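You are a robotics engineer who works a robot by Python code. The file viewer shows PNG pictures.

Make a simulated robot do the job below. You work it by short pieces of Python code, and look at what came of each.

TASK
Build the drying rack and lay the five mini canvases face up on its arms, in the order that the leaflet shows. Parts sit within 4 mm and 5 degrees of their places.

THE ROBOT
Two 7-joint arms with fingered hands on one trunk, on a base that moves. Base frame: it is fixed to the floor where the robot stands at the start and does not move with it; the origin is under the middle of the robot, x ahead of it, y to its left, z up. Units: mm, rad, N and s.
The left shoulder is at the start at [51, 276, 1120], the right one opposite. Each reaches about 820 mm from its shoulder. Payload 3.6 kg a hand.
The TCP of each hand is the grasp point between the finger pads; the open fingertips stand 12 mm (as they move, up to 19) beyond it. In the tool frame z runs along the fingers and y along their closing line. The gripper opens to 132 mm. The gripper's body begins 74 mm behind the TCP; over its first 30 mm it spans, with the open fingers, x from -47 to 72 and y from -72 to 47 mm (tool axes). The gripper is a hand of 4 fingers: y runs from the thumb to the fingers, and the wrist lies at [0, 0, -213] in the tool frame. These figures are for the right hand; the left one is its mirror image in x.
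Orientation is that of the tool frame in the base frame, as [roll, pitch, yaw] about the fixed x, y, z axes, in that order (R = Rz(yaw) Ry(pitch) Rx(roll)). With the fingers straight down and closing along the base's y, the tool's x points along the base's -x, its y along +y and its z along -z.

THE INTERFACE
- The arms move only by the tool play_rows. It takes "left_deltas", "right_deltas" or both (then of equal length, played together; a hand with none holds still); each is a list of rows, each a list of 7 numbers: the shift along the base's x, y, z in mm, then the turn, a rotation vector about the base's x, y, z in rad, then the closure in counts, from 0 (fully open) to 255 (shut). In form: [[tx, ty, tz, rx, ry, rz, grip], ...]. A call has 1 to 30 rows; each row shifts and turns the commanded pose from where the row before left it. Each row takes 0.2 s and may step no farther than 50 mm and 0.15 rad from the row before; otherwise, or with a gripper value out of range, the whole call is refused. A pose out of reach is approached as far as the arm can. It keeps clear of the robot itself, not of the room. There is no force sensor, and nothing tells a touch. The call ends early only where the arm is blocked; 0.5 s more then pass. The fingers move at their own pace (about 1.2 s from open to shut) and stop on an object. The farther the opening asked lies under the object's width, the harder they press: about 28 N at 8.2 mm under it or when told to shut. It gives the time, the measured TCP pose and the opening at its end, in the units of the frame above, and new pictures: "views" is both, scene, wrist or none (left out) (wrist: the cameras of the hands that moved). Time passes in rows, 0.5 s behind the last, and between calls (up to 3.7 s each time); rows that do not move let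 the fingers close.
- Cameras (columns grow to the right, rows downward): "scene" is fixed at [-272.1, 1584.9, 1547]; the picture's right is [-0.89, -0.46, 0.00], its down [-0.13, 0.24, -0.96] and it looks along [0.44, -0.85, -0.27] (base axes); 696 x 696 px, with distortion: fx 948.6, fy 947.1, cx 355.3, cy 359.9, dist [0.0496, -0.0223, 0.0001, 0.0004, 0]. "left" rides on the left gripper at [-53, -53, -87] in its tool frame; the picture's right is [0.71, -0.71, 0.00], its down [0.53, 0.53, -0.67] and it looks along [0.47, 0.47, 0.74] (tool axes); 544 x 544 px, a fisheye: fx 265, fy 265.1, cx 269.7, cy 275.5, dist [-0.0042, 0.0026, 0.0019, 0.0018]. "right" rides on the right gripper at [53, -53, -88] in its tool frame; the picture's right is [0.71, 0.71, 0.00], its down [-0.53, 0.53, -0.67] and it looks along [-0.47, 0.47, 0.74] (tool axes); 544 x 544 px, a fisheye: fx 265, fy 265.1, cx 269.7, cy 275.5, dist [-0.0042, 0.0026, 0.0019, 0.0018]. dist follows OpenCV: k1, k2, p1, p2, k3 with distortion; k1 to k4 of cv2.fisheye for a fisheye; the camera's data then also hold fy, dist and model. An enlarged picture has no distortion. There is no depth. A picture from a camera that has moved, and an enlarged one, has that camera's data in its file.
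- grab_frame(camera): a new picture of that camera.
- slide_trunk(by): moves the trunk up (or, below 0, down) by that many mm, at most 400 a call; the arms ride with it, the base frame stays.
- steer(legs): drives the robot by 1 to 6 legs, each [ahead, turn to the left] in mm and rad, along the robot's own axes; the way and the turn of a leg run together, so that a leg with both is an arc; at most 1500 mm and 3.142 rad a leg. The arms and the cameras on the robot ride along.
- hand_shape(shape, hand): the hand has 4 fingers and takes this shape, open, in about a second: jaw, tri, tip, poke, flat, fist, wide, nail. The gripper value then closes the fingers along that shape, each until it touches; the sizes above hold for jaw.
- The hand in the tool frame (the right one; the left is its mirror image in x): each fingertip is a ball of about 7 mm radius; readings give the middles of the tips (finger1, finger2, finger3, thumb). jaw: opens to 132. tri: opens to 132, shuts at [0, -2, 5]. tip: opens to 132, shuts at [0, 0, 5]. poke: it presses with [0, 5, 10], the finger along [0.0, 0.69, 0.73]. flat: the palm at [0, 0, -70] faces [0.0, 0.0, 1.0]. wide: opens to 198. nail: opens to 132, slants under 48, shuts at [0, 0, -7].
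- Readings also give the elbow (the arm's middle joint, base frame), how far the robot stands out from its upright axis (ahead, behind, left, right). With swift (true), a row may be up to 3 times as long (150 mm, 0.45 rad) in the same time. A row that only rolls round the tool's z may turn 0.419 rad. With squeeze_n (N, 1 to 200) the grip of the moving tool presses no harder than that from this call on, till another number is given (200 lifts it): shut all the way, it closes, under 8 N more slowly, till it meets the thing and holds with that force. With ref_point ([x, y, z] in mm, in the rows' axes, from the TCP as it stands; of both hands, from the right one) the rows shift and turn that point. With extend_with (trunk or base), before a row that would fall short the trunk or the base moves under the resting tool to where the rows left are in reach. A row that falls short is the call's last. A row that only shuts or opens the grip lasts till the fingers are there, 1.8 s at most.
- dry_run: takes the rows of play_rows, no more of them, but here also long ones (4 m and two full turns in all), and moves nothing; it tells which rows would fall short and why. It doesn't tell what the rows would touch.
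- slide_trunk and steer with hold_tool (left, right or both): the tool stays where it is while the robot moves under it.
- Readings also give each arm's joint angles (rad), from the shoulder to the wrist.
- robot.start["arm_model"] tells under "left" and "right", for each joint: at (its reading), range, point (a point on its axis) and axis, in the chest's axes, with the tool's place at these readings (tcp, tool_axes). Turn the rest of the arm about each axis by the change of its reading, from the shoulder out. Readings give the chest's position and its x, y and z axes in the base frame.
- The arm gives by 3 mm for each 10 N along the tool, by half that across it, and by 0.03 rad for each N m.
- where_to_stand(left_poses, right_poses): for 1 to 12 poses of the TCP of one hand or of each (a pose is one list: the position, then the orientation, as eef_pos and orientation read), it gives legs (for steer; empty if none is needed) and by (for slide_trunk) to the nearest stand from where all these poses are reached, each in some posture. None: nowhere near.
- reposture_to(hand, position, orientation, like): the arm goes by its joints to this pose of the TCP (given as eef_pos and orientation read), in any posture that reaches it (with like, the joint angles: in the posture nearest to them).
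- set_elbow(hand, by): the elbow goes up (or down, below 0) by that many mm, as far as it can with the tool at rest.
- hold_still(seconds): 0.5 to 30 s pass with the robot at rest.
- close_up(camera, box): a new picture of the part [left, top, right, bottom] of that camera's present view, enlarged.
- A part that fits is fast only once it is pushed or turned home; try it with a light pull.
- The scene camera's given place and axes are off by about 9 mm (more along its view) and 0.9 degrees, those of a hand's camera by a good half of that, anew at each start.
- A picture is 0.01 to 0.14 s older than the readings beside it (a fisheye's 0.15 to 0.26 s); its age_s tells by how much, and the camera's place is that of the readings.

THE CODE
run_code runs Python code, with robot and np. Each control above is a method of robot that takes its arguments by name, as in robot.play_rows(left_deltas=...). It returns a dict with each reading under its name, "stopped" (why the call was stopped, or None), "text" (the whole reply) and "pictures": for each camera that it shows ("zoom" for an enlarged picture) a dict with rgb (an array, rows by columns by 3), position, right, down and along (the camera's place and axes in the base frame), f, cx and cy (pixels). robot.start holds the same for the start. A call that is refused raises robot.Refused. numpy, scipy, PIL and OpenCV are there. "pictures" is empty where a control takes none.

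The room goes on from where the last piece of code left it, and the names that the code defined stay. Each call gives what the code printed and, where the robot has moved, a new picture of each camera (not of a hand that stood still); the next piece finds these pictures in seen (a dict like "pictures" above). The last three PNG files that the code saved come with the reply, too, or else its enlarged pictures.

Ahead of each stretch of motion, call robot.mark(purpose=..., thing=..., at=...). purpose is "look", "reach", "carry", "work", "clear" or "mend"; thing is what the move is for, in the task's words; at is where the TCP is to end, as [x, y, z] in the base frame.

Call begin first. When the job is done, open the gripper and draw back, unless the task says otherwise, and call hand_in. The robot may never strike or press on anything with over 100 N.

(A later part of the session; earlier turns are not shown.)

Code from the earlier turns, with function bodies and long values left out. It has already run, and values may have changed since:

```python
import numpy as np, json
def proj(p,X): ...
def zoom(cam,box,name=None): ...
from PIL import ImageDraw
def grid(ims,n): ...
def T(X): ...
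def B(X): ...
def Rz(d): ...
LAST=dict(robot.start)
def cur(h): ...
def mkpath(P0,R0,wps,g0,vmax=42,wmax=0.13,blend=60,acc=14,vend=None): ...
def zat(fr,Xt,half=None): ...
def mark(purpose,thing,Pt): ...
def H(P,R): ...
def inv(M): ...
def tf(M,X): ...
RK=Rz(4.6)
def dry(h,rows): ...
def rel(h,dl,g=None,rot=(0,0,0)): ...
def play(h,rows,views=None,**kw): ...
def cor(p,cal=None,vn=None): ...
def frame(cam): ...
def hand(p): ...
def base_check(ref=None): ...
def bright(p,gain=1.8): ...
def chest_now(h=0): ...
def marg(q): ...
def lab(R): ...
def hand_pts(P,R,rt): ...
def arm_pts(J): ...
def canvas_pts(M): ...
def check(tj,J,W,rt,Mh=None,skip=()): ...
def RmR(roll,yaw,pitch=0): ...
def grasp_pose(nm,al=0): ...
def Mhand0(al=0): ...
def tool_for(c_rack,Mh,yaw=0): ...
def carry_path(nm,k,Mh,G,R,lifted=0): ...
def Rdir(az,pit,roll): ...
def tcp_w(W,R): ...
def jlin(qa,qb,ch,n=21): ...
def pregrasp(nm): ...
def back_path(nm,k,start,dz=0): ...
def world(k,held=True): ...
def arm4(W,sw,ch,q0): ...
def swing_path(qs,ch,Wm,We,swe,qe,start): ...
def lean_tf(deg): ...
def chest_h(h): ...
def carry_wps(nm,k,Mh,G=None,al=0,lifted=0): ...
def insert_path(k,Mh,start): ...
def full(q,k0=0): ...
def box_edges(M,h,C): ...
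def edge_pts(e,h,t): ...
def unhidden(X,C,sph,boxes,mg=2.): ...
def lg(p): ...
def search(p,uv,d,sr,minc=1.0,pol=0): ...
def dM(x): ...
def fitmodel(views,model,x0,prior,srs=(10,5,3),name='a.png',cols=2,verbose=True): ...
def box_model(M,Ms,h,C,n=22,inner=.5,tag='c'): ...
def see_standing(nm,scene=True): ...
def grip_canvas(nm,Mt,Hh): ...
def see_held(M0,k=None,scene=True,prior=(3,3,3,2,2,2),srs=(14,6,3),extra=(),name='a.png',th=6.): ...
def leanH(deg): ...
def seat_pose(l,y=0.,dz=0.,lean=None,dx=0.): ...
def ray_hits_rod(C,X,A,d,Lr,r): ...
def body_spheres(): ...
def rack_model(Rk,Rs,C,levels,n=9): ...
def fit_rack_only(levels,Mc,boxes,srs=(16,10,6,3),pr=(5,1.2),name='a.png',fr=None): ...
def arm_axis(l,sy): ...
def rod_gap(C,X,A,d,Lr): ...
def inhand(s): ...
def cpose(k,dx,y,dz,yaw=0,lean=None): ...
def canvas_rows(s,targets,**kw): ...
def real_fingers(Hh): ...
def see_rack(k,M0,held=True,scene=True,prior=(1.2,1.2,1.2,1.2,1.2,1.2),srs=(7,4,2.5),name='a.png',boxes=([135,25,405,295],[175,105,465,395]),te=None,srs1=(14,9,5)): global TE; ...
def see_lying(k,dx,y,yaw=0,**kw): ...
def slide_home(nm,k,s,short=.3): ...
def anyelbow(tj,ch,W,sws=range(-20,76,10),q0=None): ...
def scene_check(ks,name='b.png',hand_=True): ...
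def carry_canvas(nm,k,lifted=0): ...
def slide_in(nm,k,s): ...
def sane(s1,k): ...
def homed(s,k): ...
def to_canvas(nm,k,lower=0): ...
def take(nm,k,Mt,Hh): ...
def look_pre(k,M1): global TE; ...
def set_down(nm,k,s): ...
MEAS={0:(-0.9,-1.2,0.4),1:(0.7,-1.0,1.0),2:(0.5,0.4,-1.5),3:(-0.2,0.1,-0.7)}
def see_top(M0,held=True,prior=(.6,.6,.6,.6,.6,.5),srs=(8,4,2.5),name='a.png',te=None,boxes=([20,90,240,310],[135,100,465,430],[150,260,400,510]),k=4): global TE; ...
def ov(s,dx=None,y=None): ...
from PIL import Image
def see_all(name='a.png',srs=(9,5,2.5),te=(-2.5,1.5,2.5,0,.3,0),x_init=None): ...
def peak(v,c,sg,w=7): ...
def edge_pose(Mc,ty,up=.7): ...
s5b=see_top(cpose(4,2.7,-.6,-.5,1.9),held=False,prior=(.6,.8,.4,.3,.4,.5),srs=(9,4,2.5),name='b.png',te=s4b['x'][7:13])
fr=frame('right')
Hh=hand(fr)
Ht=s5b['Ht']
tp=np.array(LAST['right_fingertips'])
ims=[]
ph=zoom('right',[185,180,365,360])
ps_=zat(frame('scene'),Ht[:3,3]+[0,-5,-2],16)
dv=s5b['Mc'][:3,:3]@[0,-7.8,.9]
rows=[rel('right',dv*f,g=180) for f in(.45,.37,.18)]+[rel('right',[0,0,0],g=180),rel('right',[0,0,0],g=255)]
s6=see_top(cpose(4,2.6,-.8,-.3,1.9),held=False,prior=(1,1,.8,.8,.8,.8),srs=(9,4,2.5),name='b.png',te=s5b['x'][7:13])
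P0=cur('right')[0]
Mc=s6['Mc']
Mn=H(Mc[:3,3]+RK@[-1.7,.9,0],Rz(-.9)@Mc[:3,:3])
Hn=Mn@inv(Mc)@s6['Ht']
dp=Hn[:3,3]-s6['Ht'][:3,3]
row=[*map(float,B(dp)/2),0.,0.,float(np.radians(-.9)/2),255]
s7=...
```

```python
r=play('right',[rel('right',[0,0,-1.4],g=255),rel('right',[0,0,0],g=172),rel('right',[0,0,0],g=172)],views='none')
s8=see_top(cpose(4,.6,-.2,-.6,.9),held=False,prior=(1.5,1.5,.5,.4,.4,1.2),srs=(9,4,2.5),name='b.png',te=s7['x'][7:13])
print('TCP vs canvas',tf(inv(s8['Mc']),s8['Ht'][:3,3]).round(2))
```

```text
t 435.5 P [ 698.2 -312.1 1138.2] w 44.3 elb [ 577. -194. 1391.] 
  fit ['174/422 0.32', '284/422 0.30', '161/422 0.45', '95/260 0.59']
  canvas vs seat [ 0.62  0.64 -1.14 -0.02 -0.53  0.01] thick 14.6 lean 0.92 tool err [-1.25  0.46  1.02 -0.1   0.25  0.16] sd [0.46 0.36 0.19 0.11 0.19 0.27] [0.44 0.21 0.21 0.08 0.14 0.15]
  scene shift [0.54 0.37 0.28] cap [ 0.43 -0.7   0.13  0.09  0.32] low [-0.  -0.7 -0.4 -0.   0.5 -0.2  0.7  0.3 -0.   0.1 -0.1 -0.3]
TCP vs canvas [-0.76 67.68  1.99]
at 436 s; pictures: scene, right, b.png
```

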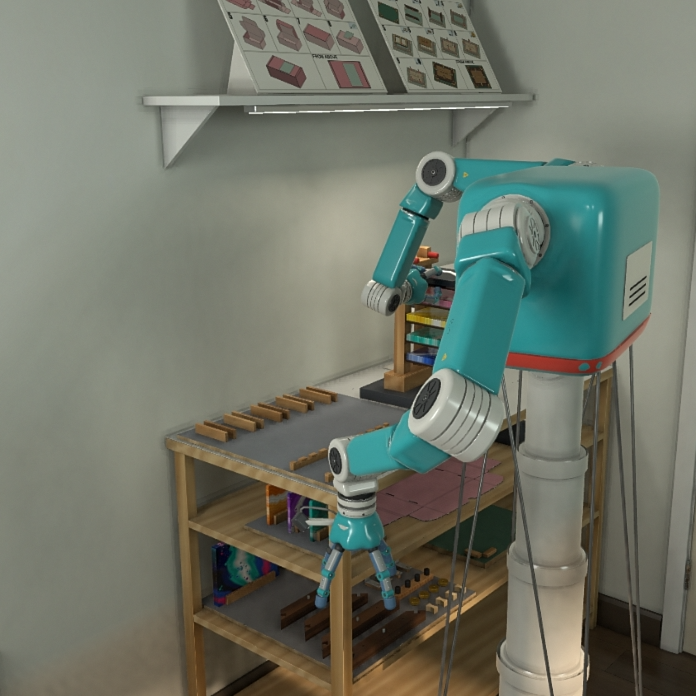

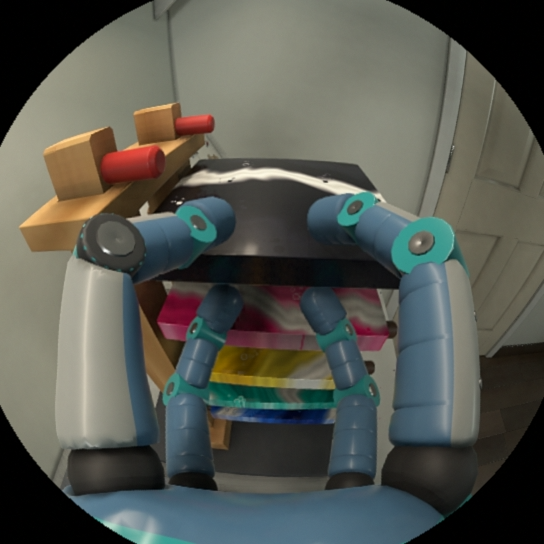

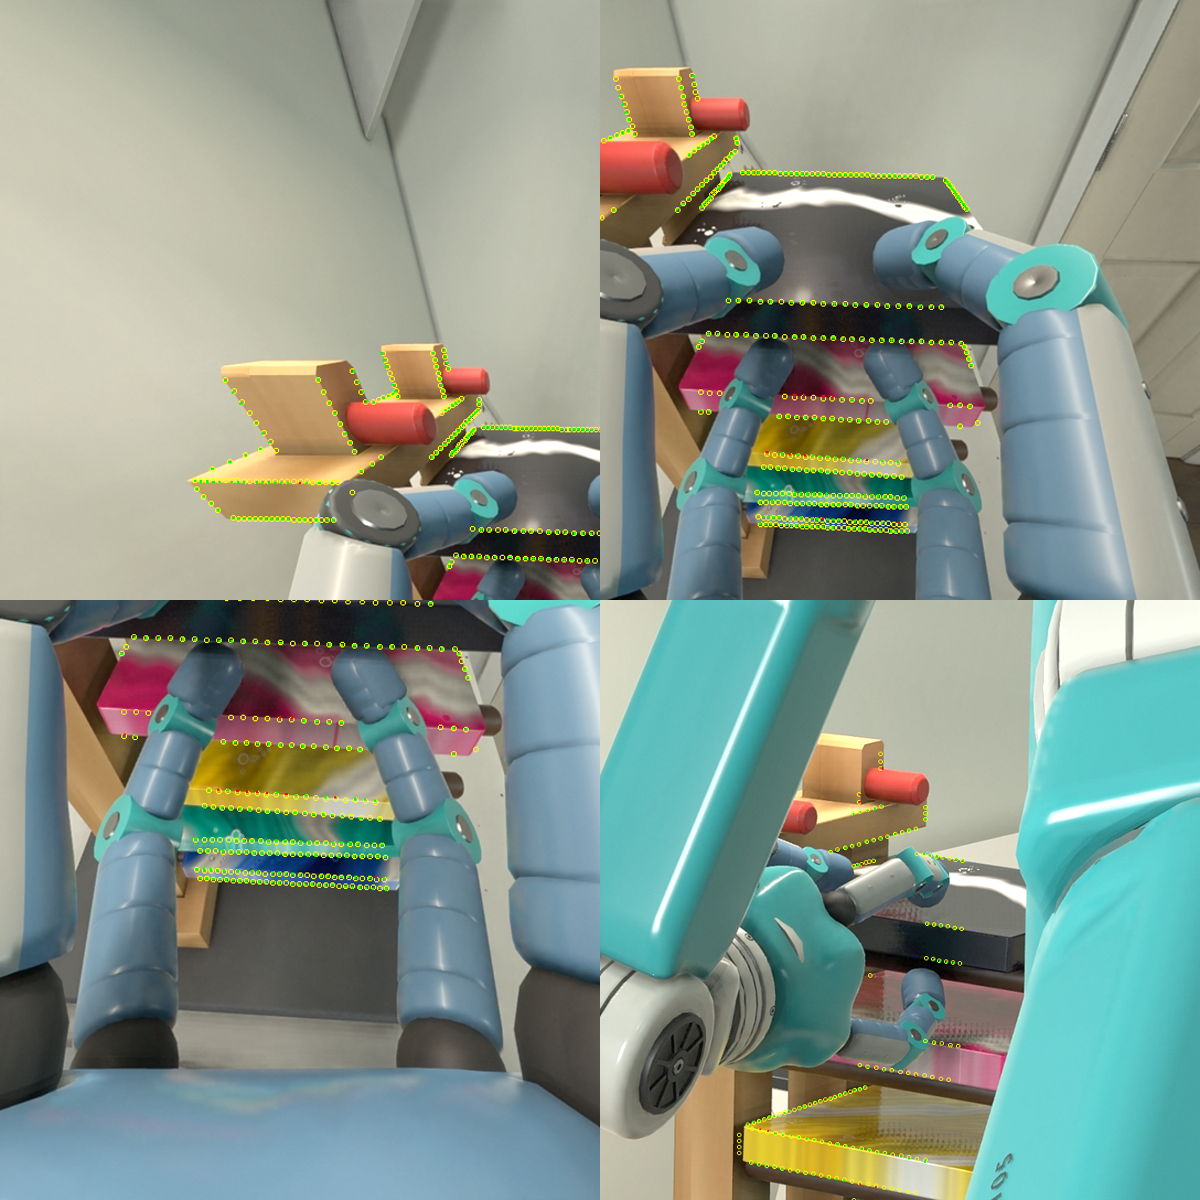

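```python
P0,R0=cur('right')
w1=P0+RK@[-2,50,0]; w2=P0+RK@[-28,188,0]; R2=Rz(8)@R0
rows,tj=mkpath(P0,R0,[(w1,R0,172),(w2,R2,0)],172,blend=30,acc=11,vend=9)
for i,r_ in enumerate(rows): r_[6]=[172,172,150,100,50,0,0,0,0,0,0,0][i]
print([check([(P,R)],None,world(5,False),7+66*(255-r_[6])/255)['hand'][0] for r_,(P,R) in zip(rows,tj)],anyelbow(tj,chest_now(),world(5,False)))
if dry('right',rows):
    mark('clear','drying rack',w2)
    r=play('right',rows+[rel('right',[0,0,0],g=0)],views='none')
    MEAS[4]=(.7,.7,0.)
    xb=see_all(); print(base_check(),LAST['right_gripper_width'],LAST['left_gripper_width'])
```

```text
[5.3, 17.2, 42.2, 73.3, 106.7, 133.0, 153.0, 165.6, 170.8] (158, 'in_black', 0, 60)
9 rows; every row is in reach
  t 437.9 P [ 653.7 -126.1 1134.3] w 130.5 elb [ 536.  -64. 1377.] 
  fit ['477/725 0.30', '412/725 0.26', '385/725 0.29', '245/725 0.32', '231/411 0.24', '263/411 0.22']
tool [-1.25  0.41  2.18 -0.09  0.06  0.09] lean 1.0 scene [0.09 0.44 0.31] size [-0.17  0.38] cap [ 1.06 -0.6   0.    0.02  0.01] droop+ 0.44 arm len+ -0.44
blue [-0.97 -1.61 -0.91  0.05 -0.52 -0.51] sd [0.2  0.3  0.25] | vs posts [-1.  -1.6 -1.3] 2.28 | vs base [-2.1 -1.6 -2.8] 3.89
green [ 0.56 -0.25 -0.99  0.02 -0.67  1.16] sd [0.18 0.29 0.21] | vs posts [ 0.6 -0.2 -1.4] 1.49 | vs base [-1.5 -0.2 -2.9] 3.24
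yellow [ 0.6   0.84 -0.92  0.07 -0.83 -1.46] sd [0.17 0.38 0.17] | vs posts [ 0.6  0.8 -1.3] 1.65 | vs base [-2.3  0.8 -2.8] 3.73
pink [ 0.17  0.12 -0.6  -0.02 -0.64 -1.16] sd [0.15 0.35 0.15] | vs posts [ 0.2  0.1 -1. ] 1.0 | vs base [-3.6  0.1 -2.5] 4.41
black [ 0.81  1.58 -1.12  0.12 -0.8   0.2 ] sd [0.16 0.42 0.13] | vs posts [ 0.8  1.6 -1.5] 2.32 | vs base [-3.8  1.6 -3. ] 5.14
[-0.59, -0.53, -1.02, 0.34, -0.13] 130.5 132.0
at 438 s; pictures: scene, right, a.png
```

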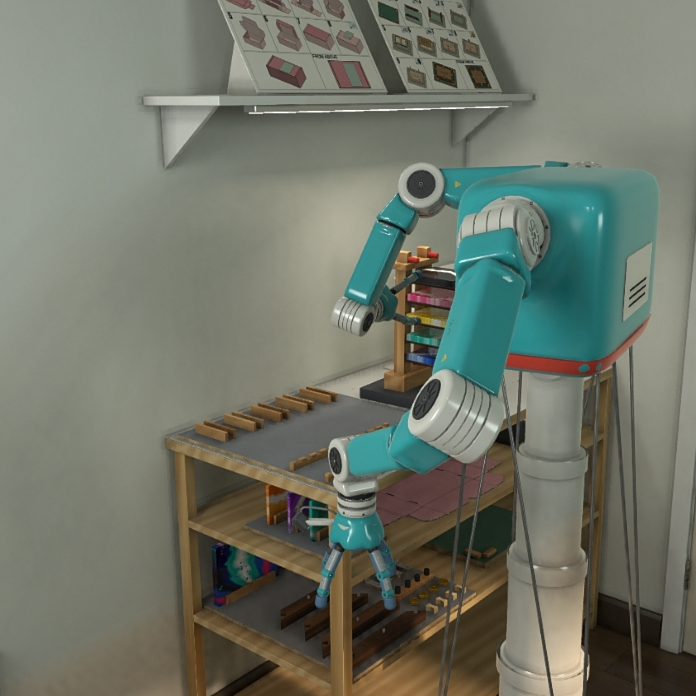

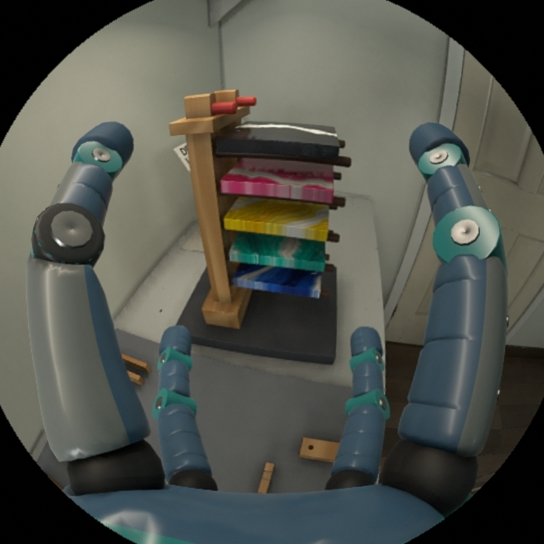

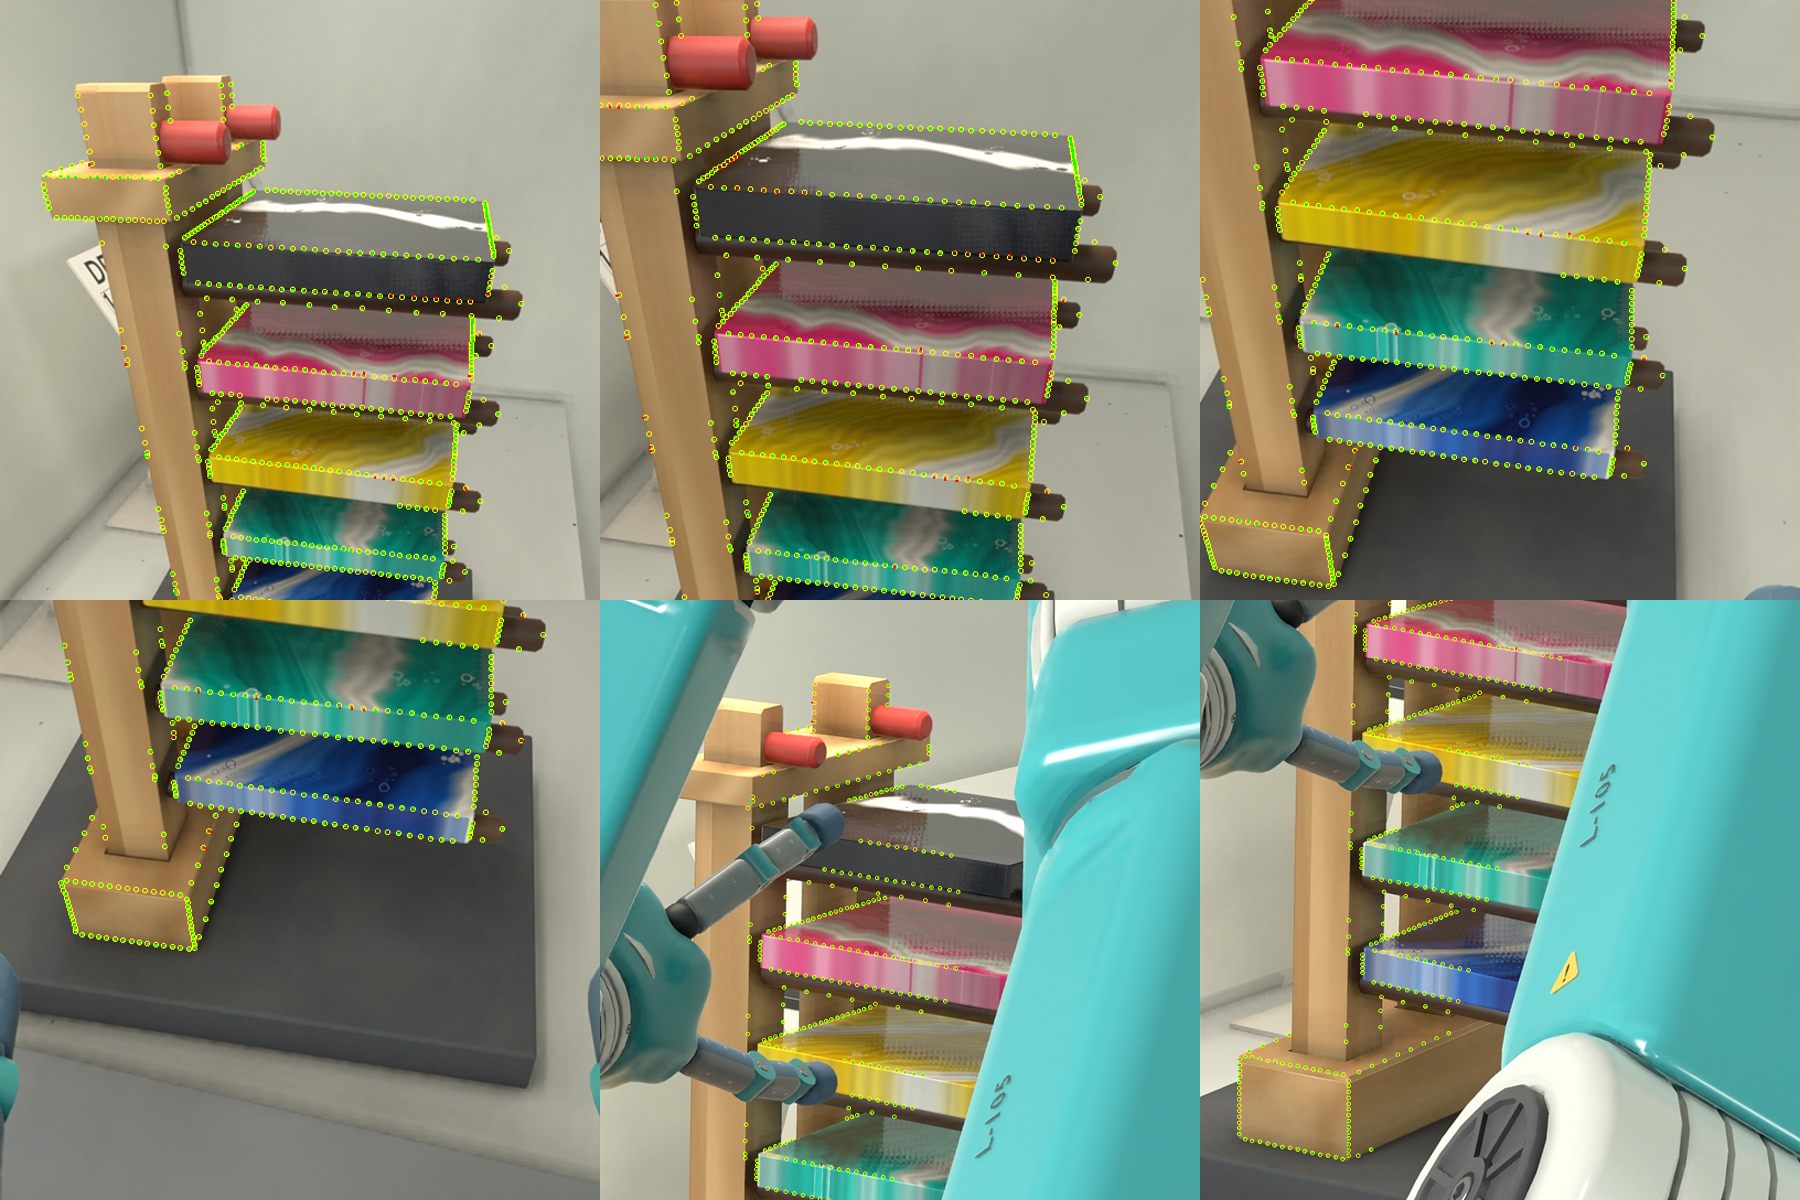

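Request:
hand_in()

```text
Handed in.
```

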